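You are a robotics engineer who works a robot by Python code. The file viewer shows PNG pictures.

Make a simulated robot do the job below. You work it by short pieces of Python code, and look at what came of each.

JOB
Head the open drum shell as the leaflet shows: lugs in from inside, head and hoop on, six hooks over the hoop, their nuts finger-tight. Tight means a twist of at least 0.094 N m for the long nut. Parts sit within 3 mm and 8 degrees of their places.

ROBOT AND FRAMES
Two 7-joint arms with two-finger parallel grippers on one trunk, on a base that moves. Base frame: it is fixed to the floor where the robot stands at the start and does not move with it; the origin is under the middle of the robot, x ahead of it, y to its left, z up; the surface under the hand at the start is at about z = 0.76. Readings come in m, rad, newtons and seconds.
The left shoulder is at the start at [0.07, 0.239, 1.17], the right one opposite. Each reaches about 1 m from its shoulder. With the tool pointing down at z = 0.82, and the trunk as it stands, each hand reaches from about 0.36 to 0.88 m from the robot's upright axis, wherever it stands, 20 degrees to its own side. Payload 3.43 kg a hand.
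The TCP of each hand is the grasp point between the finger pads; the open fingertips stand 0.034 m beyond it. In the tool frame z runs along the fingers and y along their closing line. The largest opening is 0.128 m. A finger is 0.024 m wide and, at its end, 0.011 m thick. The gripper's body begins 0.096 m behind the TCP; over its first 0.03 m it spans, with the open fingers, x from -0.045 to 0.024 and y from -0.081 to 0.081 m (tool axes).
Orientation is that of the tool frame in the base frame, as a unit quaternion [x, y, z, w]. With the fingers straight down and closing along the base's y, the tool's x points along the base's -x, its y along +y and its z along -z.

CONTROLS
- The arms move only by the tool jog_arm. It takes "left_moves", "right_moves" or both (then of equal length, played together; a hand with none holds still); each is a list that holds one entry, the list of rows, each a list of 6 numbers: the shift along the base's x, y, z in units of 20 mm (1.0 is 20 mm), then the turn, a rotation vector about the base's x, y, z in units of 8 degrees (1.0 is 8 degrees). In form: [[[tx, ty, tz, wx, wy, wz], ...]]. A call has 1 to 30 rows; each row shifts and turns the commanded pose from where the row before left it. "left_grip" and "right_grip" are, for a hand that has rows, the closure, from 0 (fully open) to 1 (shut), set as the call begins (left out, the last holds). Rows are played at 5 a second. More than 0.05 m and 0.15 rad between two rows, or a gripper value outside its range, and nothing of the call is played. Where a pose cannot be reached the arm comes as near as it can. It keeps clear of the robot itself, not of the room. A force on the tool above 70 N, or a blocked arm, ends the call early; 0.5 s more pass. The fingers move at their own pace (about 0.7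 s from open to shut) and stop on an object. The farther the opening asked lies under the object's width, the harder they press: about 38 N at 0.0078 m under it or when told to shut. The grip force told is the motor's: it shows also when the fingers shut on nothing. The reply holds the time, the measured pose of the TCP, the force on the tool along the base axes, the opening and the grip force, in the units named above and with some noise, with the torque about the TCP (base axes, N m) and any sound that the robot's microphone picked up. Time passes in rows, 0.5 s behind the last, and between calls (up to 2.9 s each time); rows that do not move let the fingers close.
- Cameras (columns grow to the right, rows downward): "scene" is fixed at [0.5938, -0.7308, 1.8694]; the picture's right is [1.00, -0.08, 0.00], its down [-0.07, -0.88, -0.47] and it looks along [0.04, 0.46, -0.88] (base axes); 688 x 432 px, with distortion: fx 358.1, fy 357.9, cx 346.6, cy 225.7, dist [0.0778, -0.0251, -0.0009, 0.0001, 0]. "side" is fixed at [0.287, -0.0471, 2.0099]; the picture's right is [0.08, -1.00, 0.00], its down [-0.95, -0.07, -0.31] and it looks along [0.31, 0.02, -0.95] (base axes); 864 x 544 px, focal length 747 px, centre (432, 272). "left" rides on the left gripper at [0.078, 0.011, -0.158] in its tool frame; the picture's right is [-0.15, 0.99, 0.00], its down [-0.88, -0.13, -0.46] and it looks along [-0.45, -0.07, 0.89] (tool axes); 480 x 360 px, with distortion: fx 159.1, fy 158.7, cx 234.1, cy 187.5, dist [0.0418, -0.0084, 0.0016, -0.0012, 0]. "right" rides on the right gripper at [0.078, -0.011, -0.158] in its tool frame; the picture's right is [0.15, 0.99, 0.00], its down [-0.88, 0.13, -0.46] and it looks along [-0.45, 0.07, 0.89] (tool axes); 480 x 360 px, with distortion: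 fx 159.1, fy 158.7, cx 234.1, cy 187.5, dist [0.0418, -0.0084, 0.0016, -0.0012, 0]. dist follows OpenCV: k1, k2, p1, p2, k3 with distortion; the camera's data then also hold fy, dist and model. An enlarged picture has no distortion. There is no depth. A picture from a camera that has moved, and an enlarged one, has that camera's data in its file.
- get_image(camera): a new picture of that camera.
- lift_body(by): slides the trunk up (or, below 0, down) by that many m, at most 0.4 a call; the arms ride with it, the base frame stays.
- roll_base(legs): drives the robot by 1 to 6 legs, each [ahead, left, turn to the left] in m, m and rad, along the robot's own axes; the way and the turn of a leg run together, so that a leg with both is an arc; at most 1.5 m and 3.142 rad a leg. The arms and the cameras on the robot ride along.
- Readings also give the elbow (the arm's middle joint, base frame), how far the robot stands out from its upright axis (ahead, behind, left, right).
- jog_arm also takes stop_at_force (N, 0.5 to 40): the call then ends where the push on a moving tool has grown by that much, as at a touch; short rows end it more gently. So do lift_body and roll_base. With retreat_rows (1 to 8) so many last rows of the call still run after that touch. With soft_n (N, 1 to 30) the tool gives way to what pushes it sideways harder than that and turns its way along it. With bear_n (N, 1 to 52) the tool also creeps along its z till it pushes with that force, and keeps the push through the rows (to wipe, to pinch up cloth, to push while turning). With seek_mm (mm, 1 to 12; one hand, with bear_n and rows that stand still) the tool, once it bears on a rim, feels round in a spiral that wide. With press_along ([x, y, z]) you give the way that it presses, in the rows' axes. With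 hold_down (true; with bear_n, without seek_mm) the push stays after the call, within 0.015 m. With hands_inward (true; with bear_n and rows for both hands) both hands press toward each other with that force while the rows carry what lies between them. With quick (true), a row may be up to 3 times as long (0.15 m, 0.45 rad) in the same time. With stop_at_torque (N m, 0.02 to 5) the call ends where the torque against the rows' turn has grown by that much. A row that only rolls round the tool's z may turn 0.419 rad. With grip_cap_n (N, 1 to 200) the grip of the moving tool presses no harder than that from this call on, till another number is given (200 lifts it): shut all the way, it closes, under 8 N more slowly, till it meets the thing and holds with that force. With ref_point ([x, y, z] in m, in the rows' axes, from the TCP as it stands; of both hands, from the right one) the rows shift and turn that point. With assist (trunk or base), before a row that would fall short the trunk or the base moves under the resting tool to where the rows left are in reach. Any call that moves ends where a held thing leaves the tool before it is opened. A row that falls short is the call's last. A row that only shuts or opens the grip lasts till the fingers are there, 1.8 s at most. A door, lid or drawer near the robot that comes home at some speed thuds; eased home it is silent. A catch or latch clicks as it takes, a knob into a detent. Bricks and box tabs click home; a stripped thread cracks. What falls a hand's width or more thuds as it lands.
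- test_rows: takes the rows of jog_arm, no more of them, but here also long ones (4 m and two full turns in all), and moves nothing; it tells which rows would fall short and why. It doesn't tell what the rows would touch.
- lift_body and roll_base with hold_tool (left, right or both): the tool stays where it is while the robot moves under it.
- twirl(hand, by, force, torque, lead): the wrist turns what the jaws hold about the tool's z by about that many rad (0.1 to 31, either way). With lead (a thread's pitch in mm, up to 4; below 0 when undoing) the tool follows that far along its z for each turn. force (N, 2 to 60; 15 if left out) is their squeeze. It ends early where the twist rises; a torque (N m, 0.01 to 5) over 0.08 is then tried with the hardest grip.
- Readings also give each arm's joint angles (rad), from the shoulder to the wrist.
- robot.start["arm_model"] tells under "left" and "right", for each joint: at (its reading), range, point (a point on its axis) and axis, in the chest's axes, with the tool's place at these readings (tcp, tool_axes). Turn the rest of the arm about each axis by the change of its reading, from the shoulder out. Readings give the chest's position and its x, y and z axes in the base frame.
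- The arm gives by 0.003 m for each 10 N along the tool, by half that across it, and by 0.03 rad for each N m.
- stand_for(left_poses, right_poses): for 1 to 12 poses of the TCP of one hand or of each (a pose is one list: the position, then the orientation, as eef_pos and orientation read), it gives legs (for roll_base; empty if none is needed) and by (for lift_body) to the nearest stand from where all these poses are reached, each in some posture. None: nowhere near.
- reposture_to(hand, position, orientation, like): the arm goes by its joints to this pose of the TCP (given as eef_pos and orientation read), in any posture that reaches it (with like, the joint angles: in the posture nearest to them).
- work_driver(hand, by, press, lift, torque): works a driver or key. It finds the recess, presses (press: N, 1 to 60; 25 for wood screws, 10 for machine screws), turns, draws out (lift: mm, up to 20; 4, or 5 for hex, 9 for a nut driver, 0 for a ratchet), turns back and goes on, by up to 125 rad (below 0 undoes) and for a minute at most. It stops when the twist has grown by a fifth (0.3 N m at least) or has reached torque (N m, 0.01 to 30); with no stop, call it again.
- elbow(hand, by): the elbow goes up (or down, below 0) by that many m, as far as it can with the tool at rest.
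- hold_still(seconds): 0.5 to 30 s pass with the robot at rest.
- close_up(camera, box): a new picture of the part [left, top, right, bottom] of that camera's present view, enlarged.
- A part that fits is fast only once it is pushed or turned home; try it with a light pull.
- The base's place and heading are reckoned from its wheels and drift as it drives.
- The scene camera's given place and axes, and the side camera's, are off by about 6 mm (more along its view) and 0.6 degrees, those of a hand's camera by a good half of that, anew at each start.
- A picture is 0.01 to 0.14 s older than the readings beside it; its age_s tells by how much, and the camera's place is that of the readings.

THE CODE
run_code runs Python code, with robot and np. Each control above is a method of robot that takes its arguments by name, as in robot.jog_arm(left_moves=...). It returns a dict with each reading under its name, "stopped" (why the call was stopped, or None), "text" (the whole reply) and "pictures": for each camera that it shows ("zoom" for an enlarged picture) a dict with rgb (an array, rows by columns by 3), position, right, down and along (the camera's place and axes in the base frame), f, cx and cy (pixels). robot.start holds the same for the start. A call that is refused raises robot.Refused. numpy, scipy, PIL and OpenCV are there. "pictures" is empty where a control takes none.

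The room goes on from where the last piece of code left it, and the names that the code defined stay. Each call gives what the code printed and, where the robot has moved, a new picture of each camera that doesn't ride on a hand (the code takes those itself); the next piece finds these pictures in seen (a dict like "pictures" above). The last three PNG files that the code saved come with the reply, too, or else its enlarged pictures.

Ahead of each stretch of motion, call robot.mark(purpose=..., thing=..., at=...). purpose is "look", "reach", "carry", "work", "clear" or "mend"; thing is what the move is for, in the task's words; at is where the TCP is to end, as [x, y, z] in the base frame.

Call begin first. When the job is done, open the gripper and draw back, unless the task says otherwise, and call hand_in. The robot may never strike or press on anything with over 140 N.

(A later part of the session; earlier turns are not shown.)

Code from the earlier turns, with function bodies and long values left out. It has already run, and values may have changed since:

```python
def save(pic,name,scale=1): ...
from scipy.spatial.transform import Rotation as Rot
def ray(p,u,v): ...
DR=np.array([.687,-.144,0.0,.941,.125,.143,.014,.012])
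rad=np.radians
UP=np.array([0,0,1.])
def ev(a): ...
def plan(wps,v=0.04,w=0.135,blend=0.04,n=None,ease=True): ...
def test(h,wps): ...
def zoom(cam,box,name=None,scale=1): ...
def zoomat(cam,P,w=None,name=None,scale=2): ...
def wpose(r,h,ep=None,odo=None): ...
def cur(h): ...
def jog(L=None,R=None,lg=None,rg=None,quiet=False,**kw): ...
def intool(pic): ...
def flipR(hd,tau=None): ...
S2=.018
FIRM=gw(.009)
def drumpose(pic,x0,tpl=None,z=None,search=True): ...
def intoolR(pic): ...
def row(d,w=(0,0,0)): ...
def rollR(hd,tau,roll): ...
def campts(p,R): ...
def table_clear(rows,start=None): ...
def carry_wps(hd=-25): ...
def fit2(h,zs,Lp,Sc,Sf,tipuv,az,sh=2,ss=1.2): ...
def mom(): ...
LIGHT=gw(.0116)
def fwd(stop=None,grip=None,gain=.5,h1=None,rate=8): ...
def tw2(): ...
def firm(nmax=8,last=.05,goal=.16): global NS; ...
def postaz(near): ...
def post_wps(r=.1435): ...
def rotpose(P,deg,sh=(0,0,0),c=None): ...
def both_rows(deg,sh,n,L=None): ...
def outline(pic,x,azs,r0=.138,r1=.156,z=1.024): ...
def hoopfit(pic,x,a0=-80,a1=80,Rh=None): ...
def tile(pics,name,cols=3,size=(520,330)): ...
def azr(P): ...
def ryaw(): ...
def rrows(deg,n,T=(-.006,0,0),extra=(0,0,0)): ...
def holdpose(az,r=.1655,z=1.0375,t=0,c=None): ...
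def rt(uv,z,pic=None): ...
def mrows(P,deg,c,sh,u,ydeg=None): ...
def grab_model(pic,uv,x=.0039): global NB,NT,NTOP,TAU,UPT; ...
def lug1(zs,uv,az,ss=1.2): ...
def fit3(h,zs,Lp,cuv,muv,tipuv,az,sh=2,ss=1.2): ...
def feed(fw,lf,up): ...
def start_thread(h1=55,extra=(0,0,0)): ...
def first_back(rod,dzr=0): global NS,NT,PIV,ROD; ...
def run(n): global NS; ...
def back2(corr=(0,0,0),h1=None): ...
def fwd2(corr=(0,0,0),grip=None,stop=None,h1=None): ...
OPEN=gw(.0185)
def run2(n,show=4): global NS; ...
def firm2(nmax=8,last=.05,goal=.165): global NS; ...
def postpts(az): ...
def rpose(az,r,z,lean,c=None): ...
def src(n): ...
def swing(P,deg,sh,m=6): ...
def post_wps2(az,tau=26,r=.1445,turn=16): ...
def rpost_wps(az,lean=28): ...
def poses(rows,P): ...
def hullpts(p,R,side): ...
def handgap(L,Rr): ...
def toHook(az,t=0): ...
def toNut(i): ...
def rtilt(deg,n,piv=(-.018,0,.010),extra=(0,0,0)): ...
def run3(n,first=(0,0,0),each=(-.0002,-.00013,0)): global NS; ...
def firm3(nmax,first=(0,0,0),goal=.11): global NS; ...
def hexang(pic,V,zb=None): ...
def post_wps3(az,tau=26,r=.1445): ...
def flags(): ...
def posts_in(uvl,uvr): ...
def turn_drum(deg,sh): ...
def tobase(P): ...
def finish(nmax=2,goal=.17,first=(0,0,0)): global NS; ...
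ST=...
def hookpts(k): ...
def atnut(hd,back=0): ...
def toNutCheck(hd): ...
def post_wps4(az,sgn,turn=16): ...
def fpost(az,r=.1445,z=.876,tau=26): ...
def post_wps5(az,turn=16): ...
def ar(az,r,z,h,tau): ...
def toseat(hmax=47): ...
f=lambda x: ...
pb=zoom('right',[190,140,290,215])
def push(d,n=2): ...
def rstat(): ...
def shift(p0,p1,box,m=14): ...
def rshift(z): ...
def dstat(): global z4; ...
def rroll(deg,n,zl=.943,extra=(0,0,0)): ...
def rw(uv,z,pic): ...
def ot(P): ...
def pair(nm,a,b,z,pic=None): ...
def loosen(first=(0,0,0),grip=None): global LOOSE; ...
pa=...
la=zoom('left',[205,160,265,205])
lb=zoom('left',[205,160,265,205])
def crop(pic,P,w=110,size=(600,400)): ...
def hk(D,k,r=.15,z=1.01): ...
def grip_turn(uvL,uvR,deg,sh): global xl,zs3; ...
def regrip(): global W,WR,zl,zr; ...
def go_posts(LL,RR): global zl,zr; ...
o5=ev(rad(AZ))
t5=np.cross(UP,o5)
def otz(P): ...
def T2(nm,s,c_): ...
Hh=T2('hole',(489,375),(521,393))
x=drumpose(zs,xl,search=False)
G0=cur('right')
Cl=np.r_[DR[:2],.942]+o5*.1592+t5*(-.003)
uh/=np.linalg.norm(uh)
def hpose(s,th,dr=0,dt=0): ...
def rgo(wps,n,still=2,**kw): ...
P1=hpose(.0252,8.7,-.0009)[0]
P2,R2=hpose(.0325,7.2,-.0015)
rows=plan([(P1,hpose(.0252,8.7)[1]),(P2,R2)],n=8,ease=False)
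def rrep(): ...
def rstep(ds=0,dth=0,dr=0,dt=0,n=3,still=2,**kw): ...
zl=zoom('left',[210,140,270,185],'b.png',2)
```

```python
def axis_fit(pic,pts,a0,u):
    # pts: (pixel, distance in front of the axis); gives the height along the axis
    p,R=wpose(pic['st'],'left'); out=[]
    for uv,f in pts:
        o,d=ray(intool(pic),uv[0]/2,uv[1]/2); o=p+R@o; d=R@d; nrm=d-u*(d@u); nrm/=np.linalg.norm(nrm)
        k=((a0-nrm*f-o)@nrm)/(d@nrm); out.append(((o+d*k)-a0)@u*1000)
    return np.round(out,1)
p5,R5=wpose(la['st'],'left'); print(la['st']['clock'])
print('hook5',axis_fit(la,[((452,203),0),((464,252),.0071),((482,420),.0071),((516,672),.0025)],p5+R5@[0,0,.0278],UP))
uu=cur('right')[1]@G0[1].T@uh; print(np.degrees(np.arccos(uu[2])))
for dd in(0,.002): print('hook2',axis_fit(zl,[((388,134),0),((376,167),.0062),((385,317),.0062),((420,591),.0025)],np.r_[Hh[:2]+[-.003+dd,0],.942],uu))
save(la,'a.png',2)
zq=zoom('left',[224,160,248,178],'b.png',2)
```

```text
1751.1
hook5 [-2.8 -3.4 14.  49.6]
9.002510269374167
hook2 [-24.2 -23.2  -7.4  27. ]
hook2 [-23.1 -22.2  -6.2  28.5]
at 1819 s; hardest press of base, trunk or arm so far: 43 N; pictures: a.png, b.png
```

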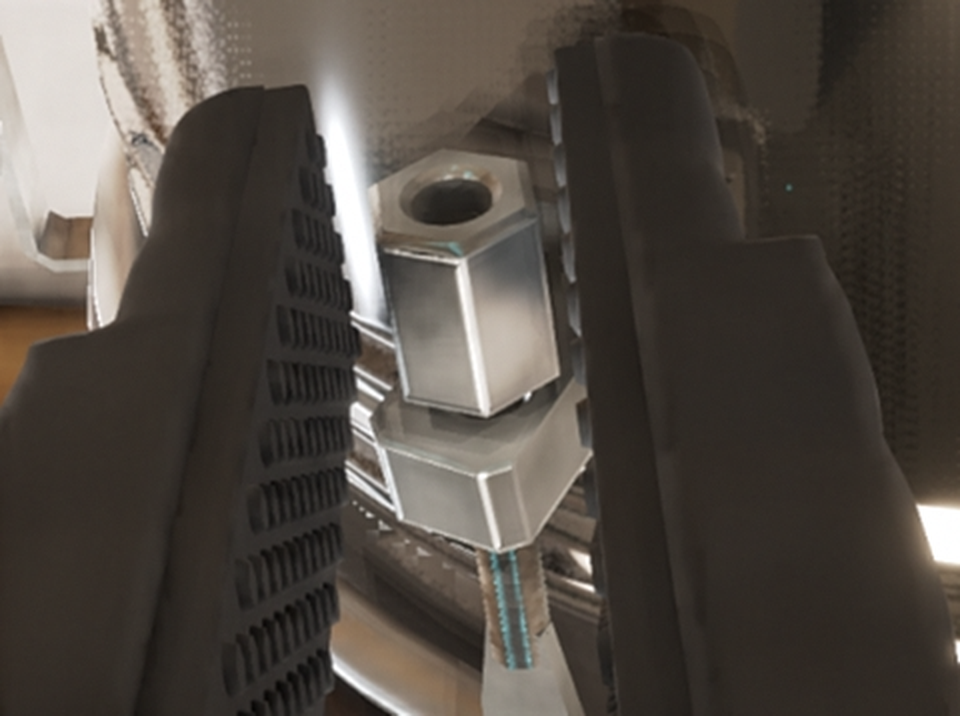

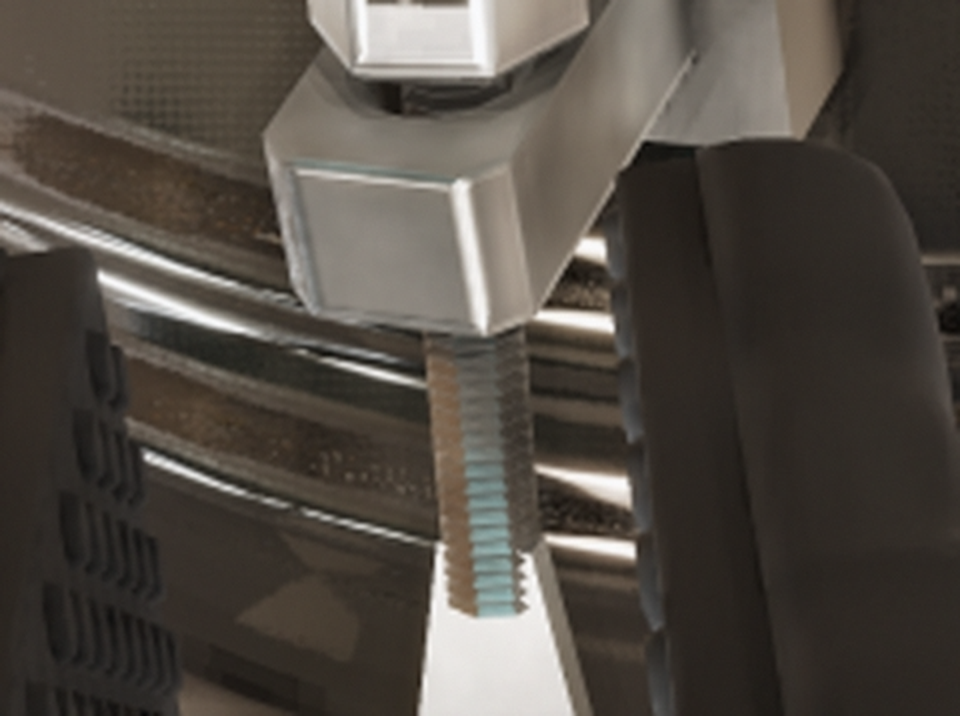

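```python
robot.mark(purpose='mend',thing='hook 2',at=hpose(.027,3)[0].tolist())
rstep(ds=.0007,dth=-5,dr=-.0003,n=8,still=0,stop_at_force=3.5)
zb=zoom('right',[190,140,290,215],'a.png',2); zl=zoom('left',[210,140,270,185],'b.png',2)
zs=zoomat('side',np.r_[DR[:2],1.02],w=250); x1=drumpose(zs,x,search=False)
```

```text
tilt 3.8 roll -0.1 yaw -0.2 s 26.4 dr 1.7 dt 0.1 tcp [ 176.6   -3.3 1034.3] F out,t,z [-0.  -1.2 -0.6] [0.06, 0.0, 0.04] w 0.0092 ("stopped in row 7 (right hand): the force on the tool changed by as much as was asked; the commanded pose now lies on the row's line, as far along as the tool got", [])
drum [ 0.7004 -0.1078] deg -640.52 corr 0.99
at 1821 s; hardest press of base, trunk or arm so far: 43 N; pictures: scene, side, a.png, b.png
```

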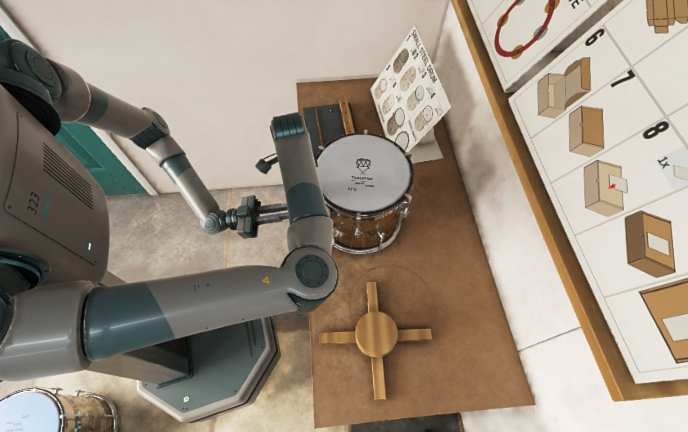

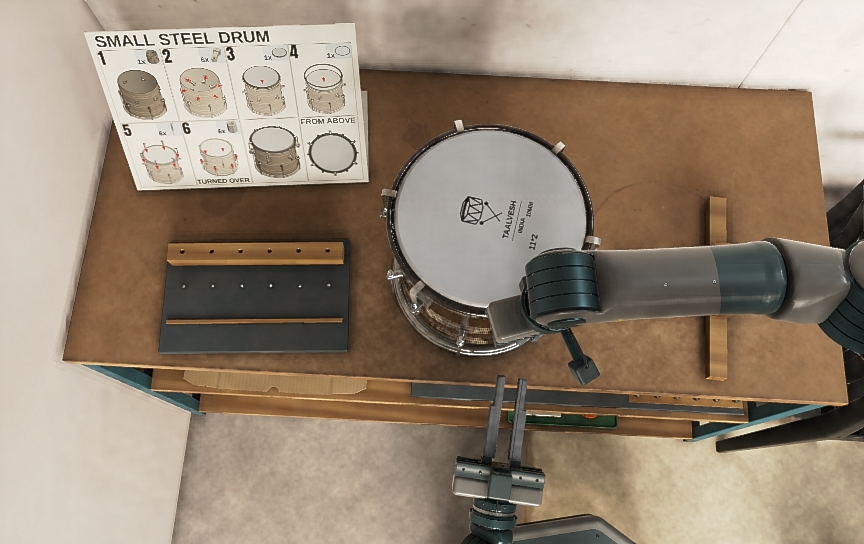

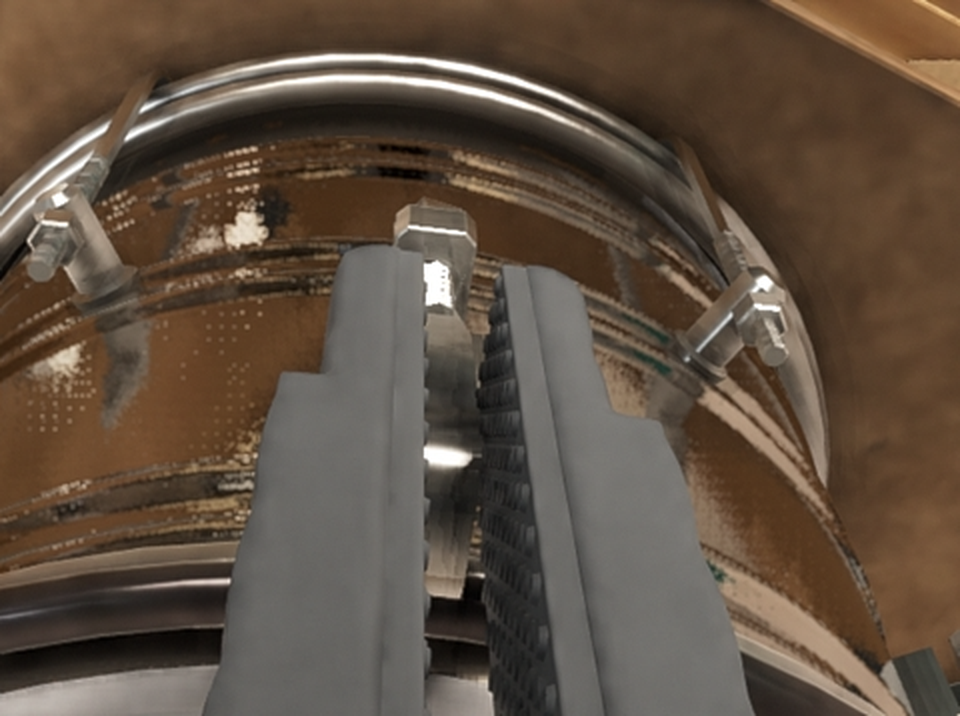

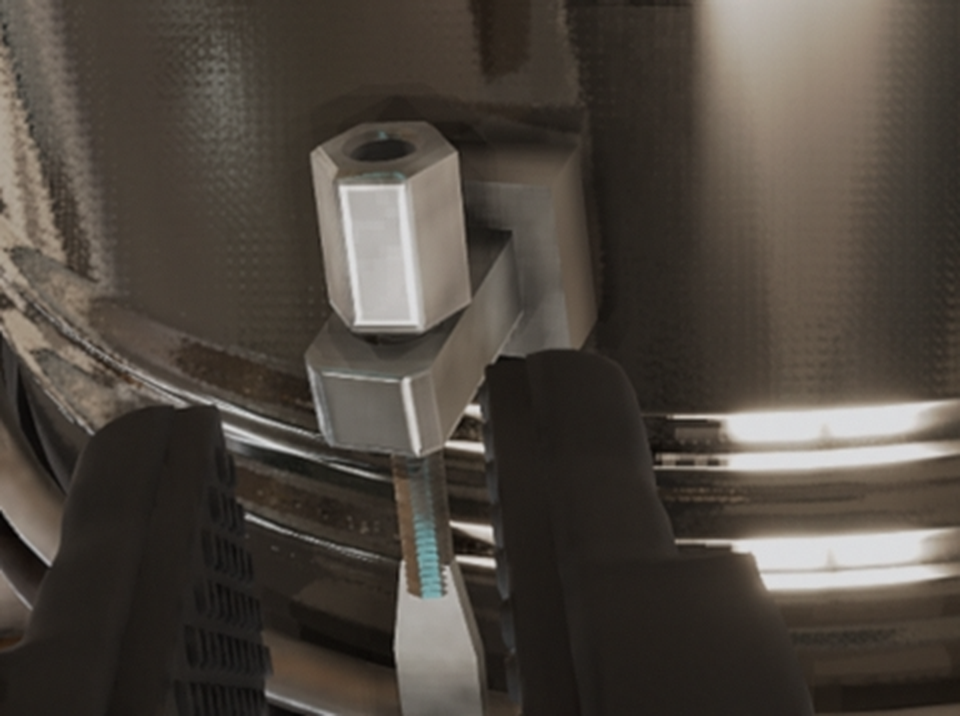

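```python
for zb_ in(.917,.919,.921):
    ang,c=hexang(zl,[(312,151),(358,123),(428,123),(458,153),(405,183),(340,183)],zb=zb_); print(zb_,otz(c))
TILT=6.2; Qa=Rot.from_rotvec(t5*rad(TILT)).as_matrix(); UA=Qa@UP
NT=np.array([0,0,.0285])
NB=np.r_[Hh[:2]+[-.0035,.0015],.942]-UA*.0235; print('expected bottom',otz(NB))
ROD=NB+UA*.0015
def tnut(hd,back=0): R=Qa@flipR(rad(hd),rad(11)); return ROD-R@NT-Qa@ev(rad(hd))*back,R
def thead(): a=Qa.T@cur('left')[1][:,2]; return np.degrees(np.arctan2(a[1],a[0]))
for hs in((-12,),(20,),(48,),(52,)):
    WL=[tnut(10,.04),tnut(hs[0])]; print(hs,test('left',WL)[:100],table_clear(plan([cur('left')]+WL)).min(),handgap(plan([cur('left')]+WL,n=12),np.zeros((12,6))).min())
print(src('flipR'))
```

```text
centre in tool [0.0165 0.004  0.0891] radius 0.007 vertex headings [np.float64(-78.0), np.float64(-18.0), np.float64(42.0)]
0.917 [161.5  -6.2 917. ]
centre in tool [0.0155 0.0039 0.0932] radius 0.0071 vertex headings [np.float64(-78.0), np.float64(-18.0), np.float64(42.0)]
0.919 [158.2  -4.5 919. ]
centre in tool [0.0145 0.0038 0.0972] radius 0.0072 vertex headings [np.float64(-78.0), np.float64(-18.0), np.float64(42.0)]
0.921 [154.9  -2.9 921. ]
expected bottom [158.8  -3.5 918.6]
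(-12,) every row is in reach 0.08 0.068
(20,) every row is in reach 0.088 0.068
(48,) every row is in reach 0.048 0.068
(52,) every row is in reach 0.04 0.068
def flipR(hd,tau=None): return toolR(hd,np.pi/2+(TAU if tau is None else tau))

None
at 1821 s; hardest press of base, trunk or arm so far: 43 N; pictures: scene, side
```

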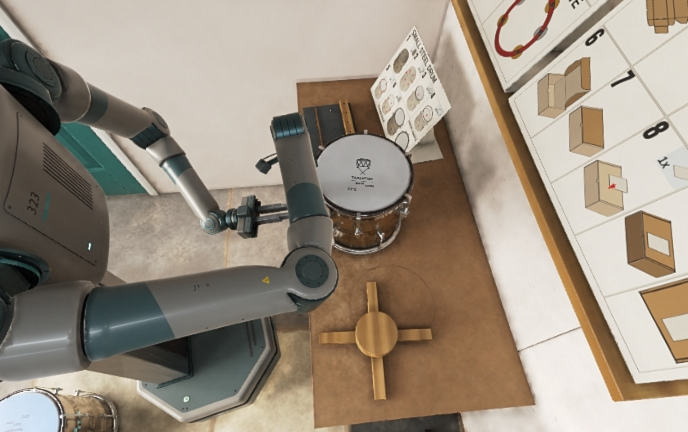

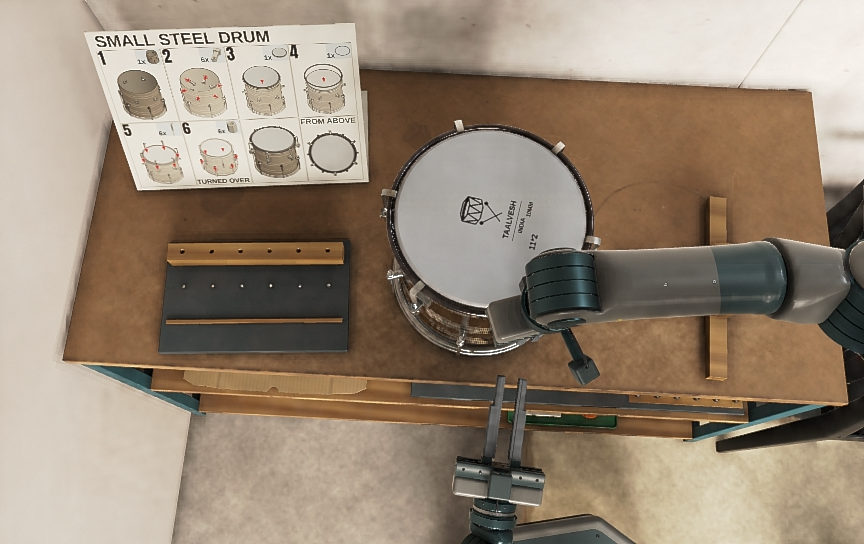

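```python
WL=[tnut(18,.04),tnut(42,.013)]
rowsL=plan([cur('left')]+WL,v=.025,w=.12,blend=.02)
tl=robot.test_rows(left_moves=[np.r_[rowsL,plan([WL[-1],tnut(42),tnut(49)],n=4)].tolist()])['text'][:200]; g=handgap(rowsL,np.zeros_like(rowsL)); print(tl,len(rowsL),g.min(),table_clear(rowsL).min())
assert 'short' not in tl and g.min()>.053
robot.mark(purpose='mend',thing='nut of hook 2',at=tnut(42)[0].tolist())
jog(rowsL,quiet=True); print(flags(),(cur('left')[0]-WL[-1][0]).round(4),thead(),ST['left_joint angles'],ST['left_ft_force']); rrep()
zl=zoom('left',[205,155,265,200],'b.png',2); zb=zoom('right',[190,140,290,215],'a.png',2)
```

```text
every row is in reach 9 0.068 0.069
(None, []) [ 0.0012 -0.002  -0.0015] 42.4760918773268 [0.154, 0.038, -1.038, 1.244, 1.431, 1.595, -1.244] [-0.6, -0.2, 0.1]
tilt 3.4 roll -0.2 yaw -0.2 s 26.3 dr 2.2 dt 0.4 tcp [ 176.5   -2.8 1034.3] F out,t,z [ 0.7 -1.   0.1] [0.14, -0.25, 0.03] w 0.0092 (None, [])
at 1824 s; hardest press of base, trunk or arm so far: 43 N; pictures: scene, side, b.png, a.png
```

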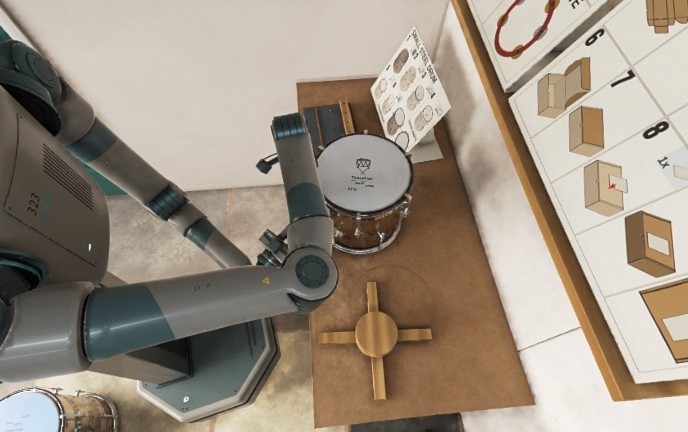

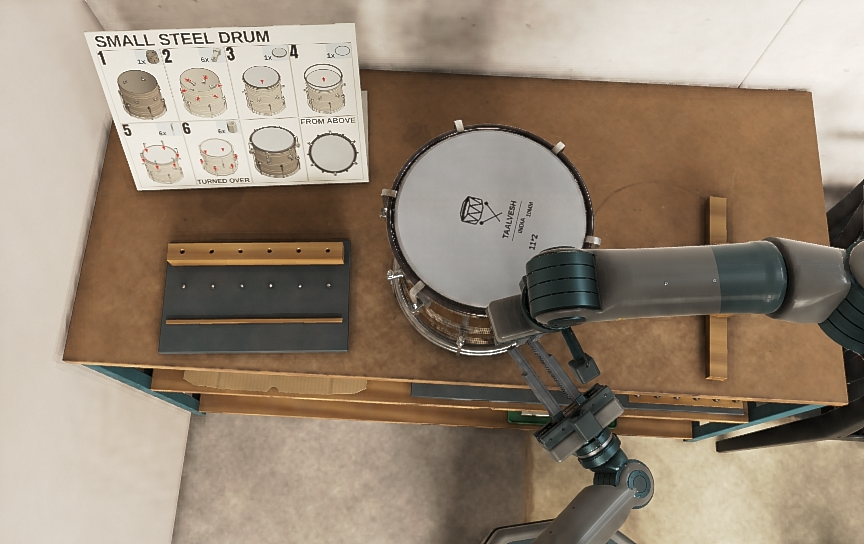

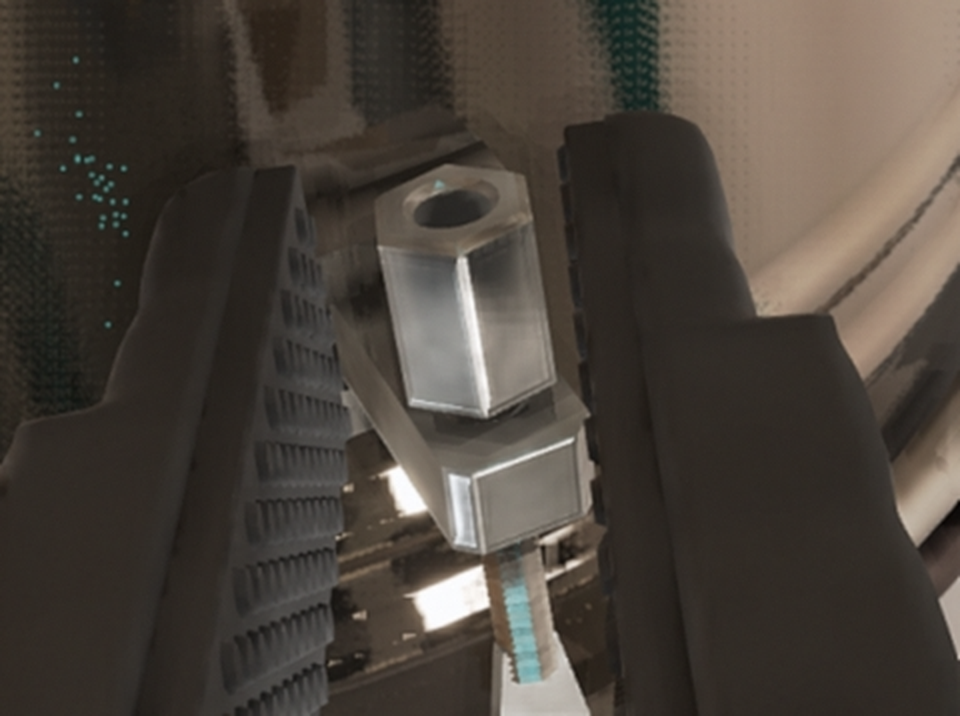

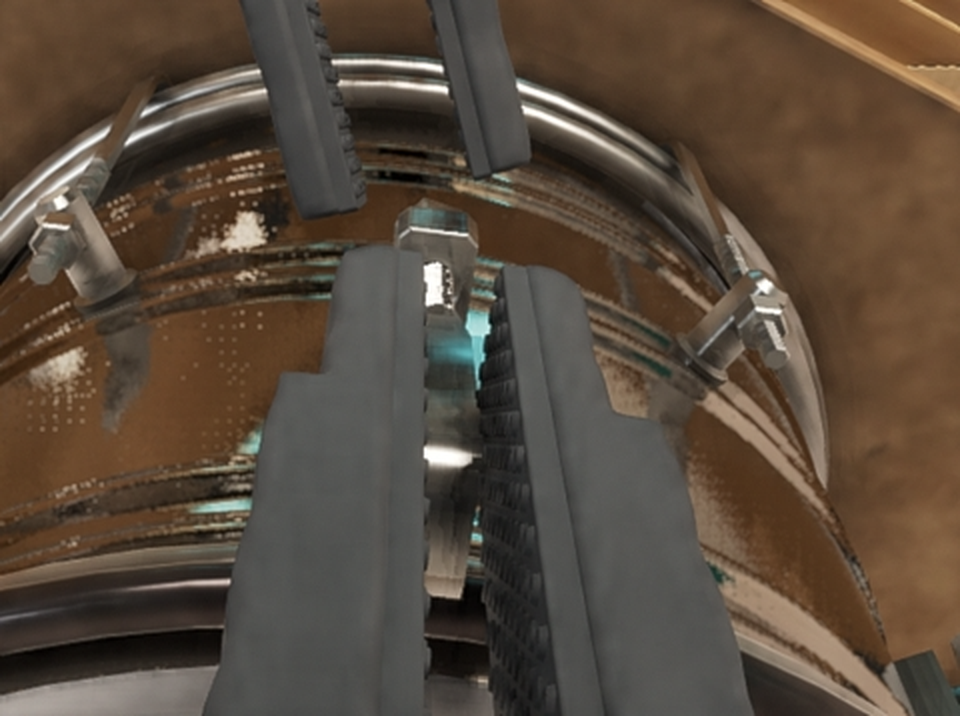

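```python
ang,c=hexang(zl,[(376,203),(448,165),(526,175),(531,217),(458,254),(380,246)],zb=.9188); print(otz(c))
p,R=cur('left'); c=c-R[:,1]*.0008; ROD=c+UA*.0012; print(otz(ROD))
def trows(h0,h1,n,ease=(.6,.6),corr=(0,0,0)):
    p,R=cur('left'); u=np.ones(n); u[0],u[-1]=ease; u/=u.sum(); sc=np.r_[0,np.cumsum(u)]*(h1-h0)
    w=np.r_[0,np.diff(sc)]/.2*np.pi/180; wf=np.zeros(n+1)
    for i in range(1,n+1): wf[i]=wf[i-1]+(w[i]-wf[i-1])*.55
    back=.255*S2/2*wf**2; back[-1]=0; v0=-(R@NT); P=[]
    for i,(s,b) in enumerate(zip(sc,back)):
        Q=Rot.from_rotvec(UA*rad(s)).as_matrix(); P.append(Q@v0-Qa@ev(rad(h0+s))*b+np.array(corr)*min(1,i/(n*.6)))
    return np.c_[np.diff(P,axis=0)/.02,np.outer(np.diff(sc)/8,UA)]
def trep(tag):
    p,R=cur('left'); N=p+R@NT; F=np.array(ST.get('left_mean force',ST['left_ft_force'])); Tq=np.array(ST['left_ft_torque'])-np.cross(N-p,F)
    print(tag,'hd %.1f'%thead(),'nut',((N-ROD)*1000).round(1),'FL',F,'T %.3f'%(Tq@UA),'w',ST['left_gripper_width'],'| R',otz(cur('right')[0]),ST.get('right_mean force',ST['right_ft_force']),ST['right_ft_torque'][2],ST['stopped'] or '',flags()[1])
rows=plan([cur('left'),tnut(42)],n=3,ease=False)
jog(rows,quiet=True); trep('in'); la=zoom('left',[205,160,265,205]); za=zoom('right',[190,140,290,215])
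tile([la,za],'a.png',2,(800,600))
```

```text
centre in tool [0.0028 0.001  0.0434] radius 0.0069 vertex headings [np.float64(-82.3), np.float64(-22.3), np.float64(37.7)]
[157.   -3.4 918.8]
[156.8  -2.6 920. ]
in hd 41.8 nut [-1.3  0.6  1.5] FL [ 0.7 -0.5 -0.7] T 0.011 w 0.0198 | R [ 176.4   -2.8 1034.4] [-0.4, 0.1, -0.9] 0.02  []
at 1825 s; hardest press of base, trunk or arm so far: 43 N; pictures: scene, side, a.png
```

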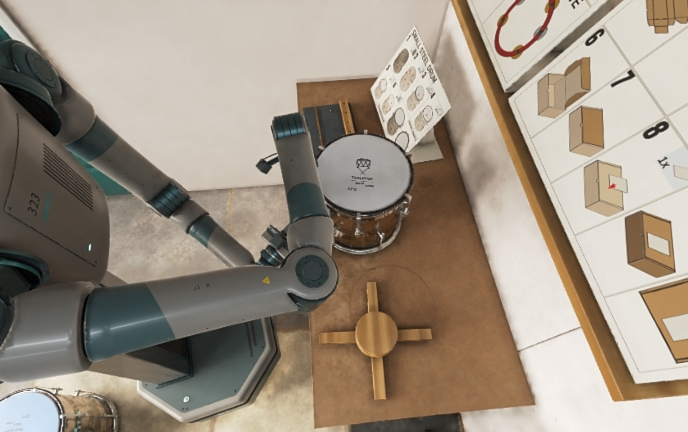

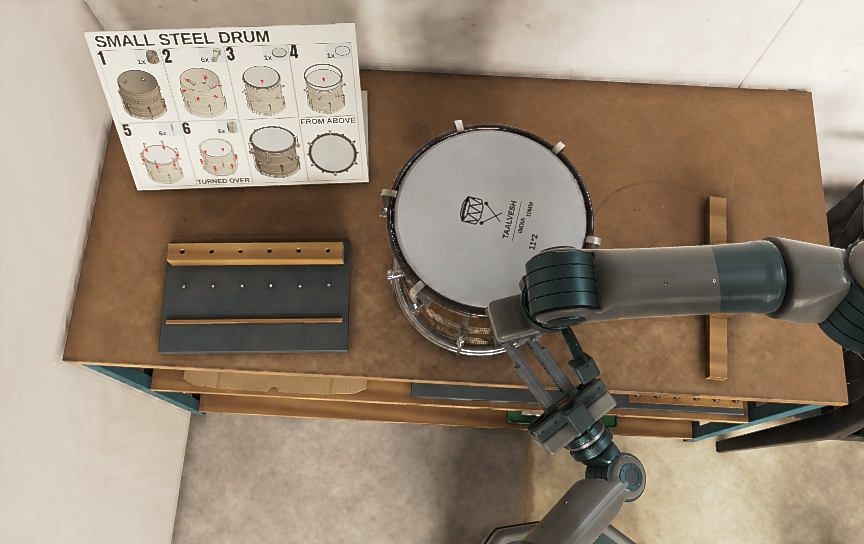

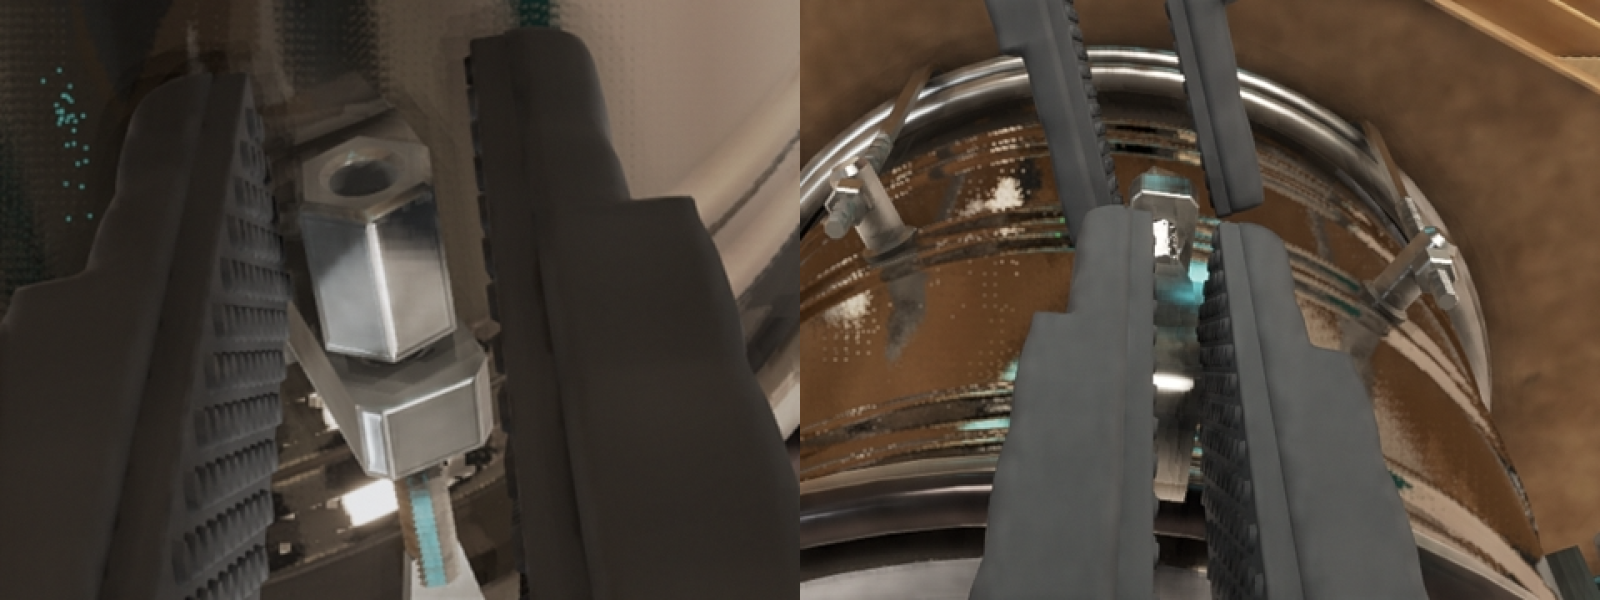

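```python
HA,HB=-11,49
p,R=cur('left'); d=-R[:,1]*.0011-UA*.0008
robot.mark(purpose='mend',thing='nut of hook 2',at=tnut(HA)[0].tolist())
h=thead()
jog(np.r_[[row(d),np.zeros(6)],trows(h,h-16,3,ease=(1,1)),np.zeros((2,6))],lg=FIRM,quiet=True); trep('first'); la=zoom('left',[205,160,265,205])
if ST['left_gripper_width']<.0132 and np.linalg.norm(ST['left_mean force'])<6:
    jog(trows(thead(),HA,5),quiet=True); trep('undo'); LOOSE=53
lb=zoom('left',[205,160,265,205]); zb=zoom('right',[190,140,290,215])
tile([la,lb,za,zb],'a.png',2,(800,600))
```

```text
first hd 25.8 nut [0.5 0.8 1.2] FL [-0.45 -1.    0.32] T 0.053 w 0.0122 | R [ 176.5   -3.  1034.3] [-1.11, -0.21, -0.04] -0.01  []
Traceback (most recent call last):
  File "code414", line 7, in <module>
    jog(trows(thead(),HA,5),quiet=True); trep('undo'); LOOSE=53
    ~~~^^^^^^^^^^^^^^^^^^^^^^^^^^^^^^^^
  File "code20", line 29, in jog
    return _jog(f(L),f(R),lg,rg,quiet,**kw)
  File "code12", line 65, in jog
    ST=robot.jog_arm(**a,**kw); CH=chest(ST)
Refused: row 2 steps farther than a row can; nothing moved
at 1827 s; hardest press of base, trunk or arm so far: 43 N; pictures: scene, side, 2575_zoom.png
```

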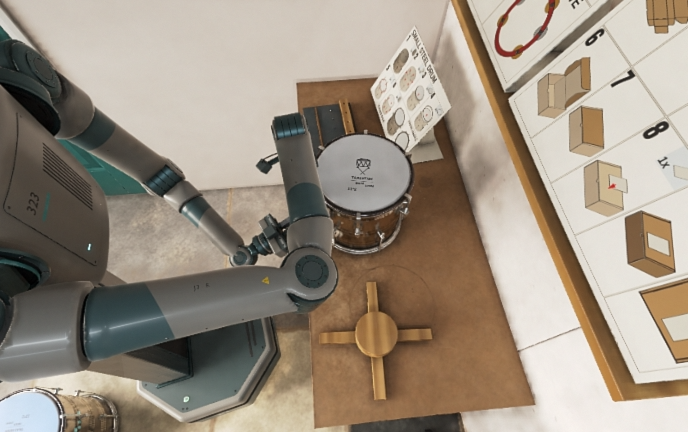

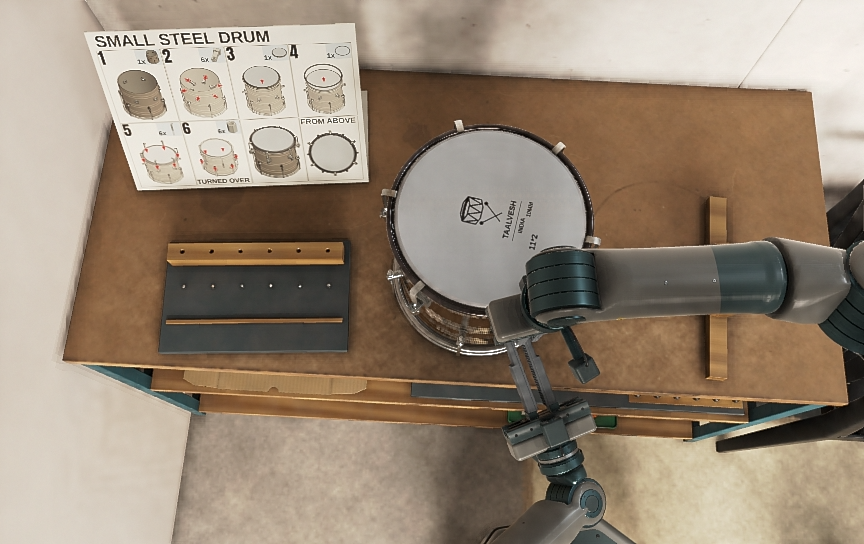

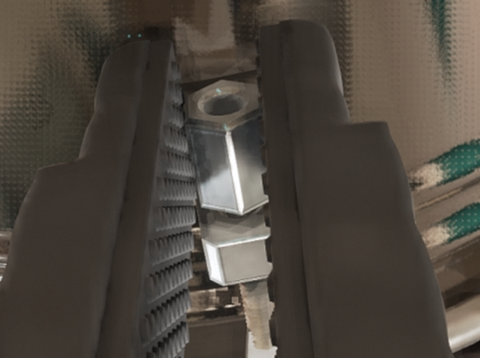

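```python
jog(trows(thead(),HA,6),quiet=True); trep('undo'); LOOSE=53
def undo(n,first=(0,0,0),each=(0,0,0)):
    global LOOSE,pa,pb
    for i in range(n):
        h0=thead(); h0=HA if abs(h0-HA)<.8 else h0
        jog(trows(h0,HB,8,corr=np.array(each)+(np.array(first) if i==0 else 0)),lg=OPEN,quiet=True); trep('open'); fb=np.linalg.norm(ST['left_ft_force']); pa=zoom('left',[205,160,265,205])
        if fb>4 or 'leant' in ST['text'] or ST['stopped']: print('halt'); return
        h0=thead(); h0=HB if abs(h0-HB)<.8 else h0
        jog(np.r_[np.zeros((1,6)),trows(h0,HA,8,corr=-UA*.00013)],lg=LIGHT,quiet=True); trep('undo'); LOOSE+=60; pb=zoom('left',[205,160,265,205])
        if ST['left_gripper_width']>.0138 or np.linalg.norm(ST['left_ft_force'])>5 or ST['stopped']: print('halt'); return
    print('loosened',LOOSE,LOOSE/60)
if np.linalg.norm(ST['left_ft_force'])<5: undo(3,first=-UA*.0008)
zb=zoom('right',[190,140,290,215]); tile([pa,pb,za,zb],'a.png',2,(800,600))
```

```text
undo hd -11.4 nut [-0.2  1.6  0.8] FL [ 1.6 -2.5  0.3] T -0.010 w 0.0122 | R [ 176.5   -3.6 1034.2] [-3.1, 1.7, -1.1] 0.02  []
open hd 49.0 nut [-0.9 -0.1 -0.1] FL [-0.5 -0.1 -0.5] T -0.007 w 0.0182 | R [ 176.3   -2.9 1034.6] [-2.4, 1.5, 0.0] 0.06  []
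undo hd -11.4 nut [ 0.2  0.6 -0.2] FL [ 0.1 -2.   1.9] T 0.045 w 0.0127 | R [ 176.3   -3.3 1034.6] [-1.7, 1.1, 0.6] 0.01  []
open hd 48.9 nut [-0.8 -1.8 -0. ] FL [-0.3 -0.2  0.1] T 0.018 w 0.0187 | R [ 175.4   -0.9 1034.2] [-0.4, 0.8, 1.2] 0.0  []
undo hd -11.2 nut [-1.1 -0.4  0.1] FL [-1.3  0.8 -0.8] T -0.025 w 0.0128 | R [ 175.5   -3.  1034.8] [-1.6, 0.0, 0.7] -0.04  []
open hd 48.8 nut [ 0.2 -0.5 -0.7] FL [ 0.3 -0.4  0.5] T 0.036 w 0.0191 | R [ 176.4   -0.4 1034. ] [-1.4, 0.5, -0.3] -0.01  []
undo hd -11.1 nut [1.3 0.1 0.1] FL [ 0.8 -0.5  0.6] T 0.009 w 0.0131 | R [ 176.6   -3.4 1034.5] [-1.1, 0.4, -0.8] 0.0  []
loosened 233 3.8833333333333333
at 1844 s; hardest press of base, trunk or arm so far: 43 N; pictures: scene, side, a.png
```

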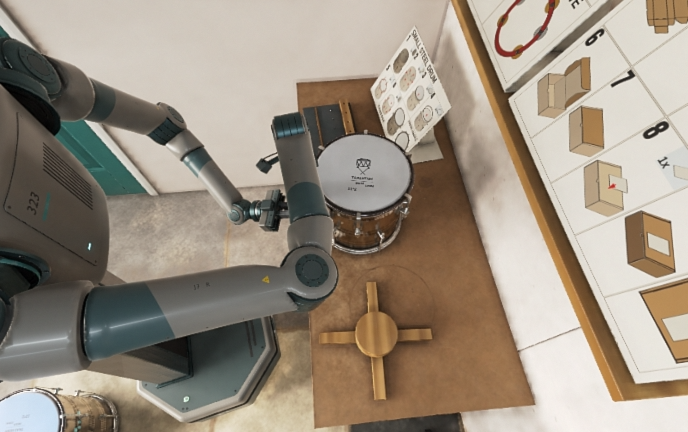

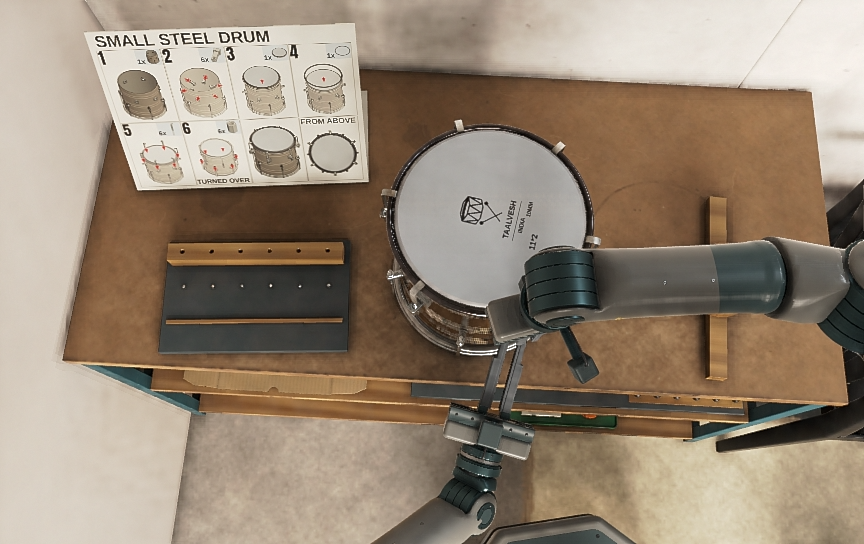

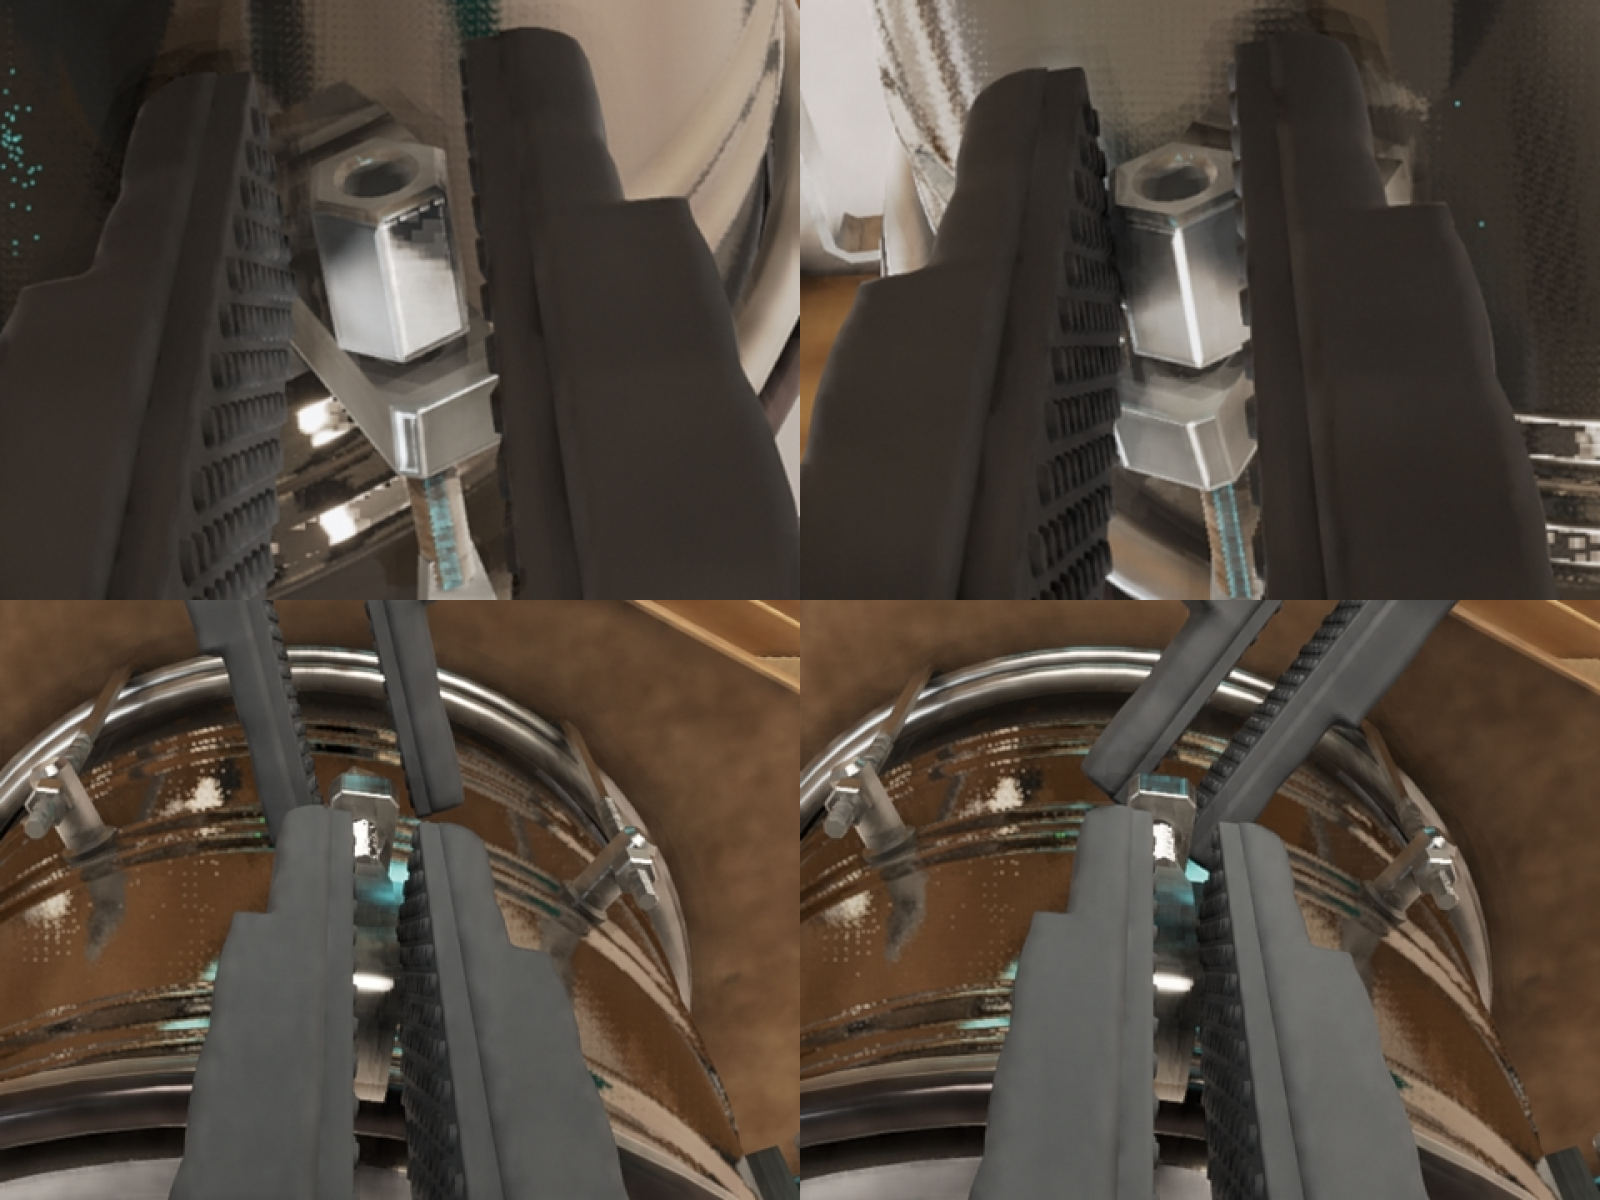

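```python
undo(8,each=(-.0001,-.0001,0))
zb=zoom('right',[190,140,290,215]); tile([pa,pb,za,zb],'a.png',2,(800,600))
```

```text
open hd 48.8 nut [-0.3 -0.8 -0.5] FL [0.4 0.5 0.2] T 0.002 w 0.019 | R [ 177.    -1.7 1033.3] [-1.3, 0.1, -1.3] 0.0  []
undo hd -11.0 nut [ 1.6  0.7 -0.8] FL [-1.3 -1.6  0.7] T 0.017 w 0.0128 | R [ 176.4   -2.1 1034.1] [-1.1, 0.8, -0.2] -0.01  []
open hd 48.4 nut [ 1.5 -0.2 -0.7] FL [ 0.7 -0.7  1.3] T 0.054 w 0.0189 | R [ 175.9   -3.  1033.7] [0.2, 0.6, -0.4] 0.03  []
undo hd -11.1 nut [ 1.5  0.4 -0.5] FL [ 1.3 -2.1  1. ] T 0.035 w 0.0127 | R [ 176.7   -2.8 1034.8] [-1.5, 2.3, -0.7] 0.02  []
open hd 48.8 nut [ 1.1  0.1 -0.6] FL [ 0.4  0.1 -0.4] T 0.025 w 0.0187 | R [ 176.4   -2.6 1034.7] [0.8, 0.1, -1.0] 0.0  []
undo hd -11.3 nut [ 1.3 -0.2 -0.9] FL [ 0. -2.  1.] T 0.014 w 0.013 | R [ 177.3   -3.2 1034.3] [-0.6, 1.6, -1.7] 0.02  []
open hd 48.8 nut [ 0.1 -1.1 -0.9] FL [0.1 0.2 0.2] T 0.021 w 0.0188 | R [ 175.6   -0.6 1033.9] [-0.5, -0.2, -0.8] -0.04  []
undo hd -11.2 nut [ 0.   0.4 -0.5] FL [ 0.8 -0.6  2.4] T -0.017 w 0.0132 | R [ 176.    -3.1 1034.2] [0.3, 1.9, -1.1] 0.02  []
open hd 48.7 nut [ 0.2 -2.1 -0.8] FL [ 1.  -0.2  0.3] T 0.028 w 0.0189 | R [ 177.    -2.4 1034.1] [0.4, 0.2, 0.4] -0.01  []
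undo hd -11.2 nut [ 0.9  1.3 -1. ] FL [ 0.7 -2.6  0.3] T 0.037 w 0.0128 | R [ 176.2   -3.7 1033.6] [-0.2, 2.0, -1.5] -0.06  []
open hd 48.9 nut [ 1.7  0.  -1.8] FL [ 0.  -0.3 -0.1] T 0.014 w 0.019 | R [ 177.3   -1.5 1034.1] [0.4, -0.1, -1.1] -0.01  []
undo hd -11.2 nut [ 0.5  0.1 -1.9] FL [ 0.6 -1.8  0.9] T 0.027 w 0.0125 | R [ 175.9   -3.6 1034.3] [-0.4, 1.8, -1.4] 0.0  []
open hd 49.0 nut [ 0.1 -0.5 -1. ] FL [-0.5  0.4 -0.2] T -0.013 w 0.019 | R [ 175.9   -1.7 1034.8] [0.2, 0.0, -0.4] 0.0  []
undo hd -11.2 nut [ 0.5  0.7 -2.3] FL [ 1.2 -1.3  0.9] T -0.024 w 0.0128 | R [ 176.1   -3.8 1034.6] [-0.7, 2.4, -1.3] 0.03  []
open hd 48.8 nut [-0.8 -0.1 -2. ] FL [-0.5  0.   0.6] T 0.009 w 0.0188 | R [ 176.5   -2.2 1035.3] [0.5, 0.4, -0.3] 0.01  []
undo hd -11.2 nut [ 0.5  0.7 -1.5] FL [ 0.1 -1.7  0.5] T 0.006 w 0.0129 | R [ 176.5   -2.1 1034.4] [0.0, 1.3, -1.1] 0.03  []
loosened 713 11.883333333333333
at 1883 s; hardest press of base, trunk or arm so far: 43 N; pictures: scene, side, a.png
```

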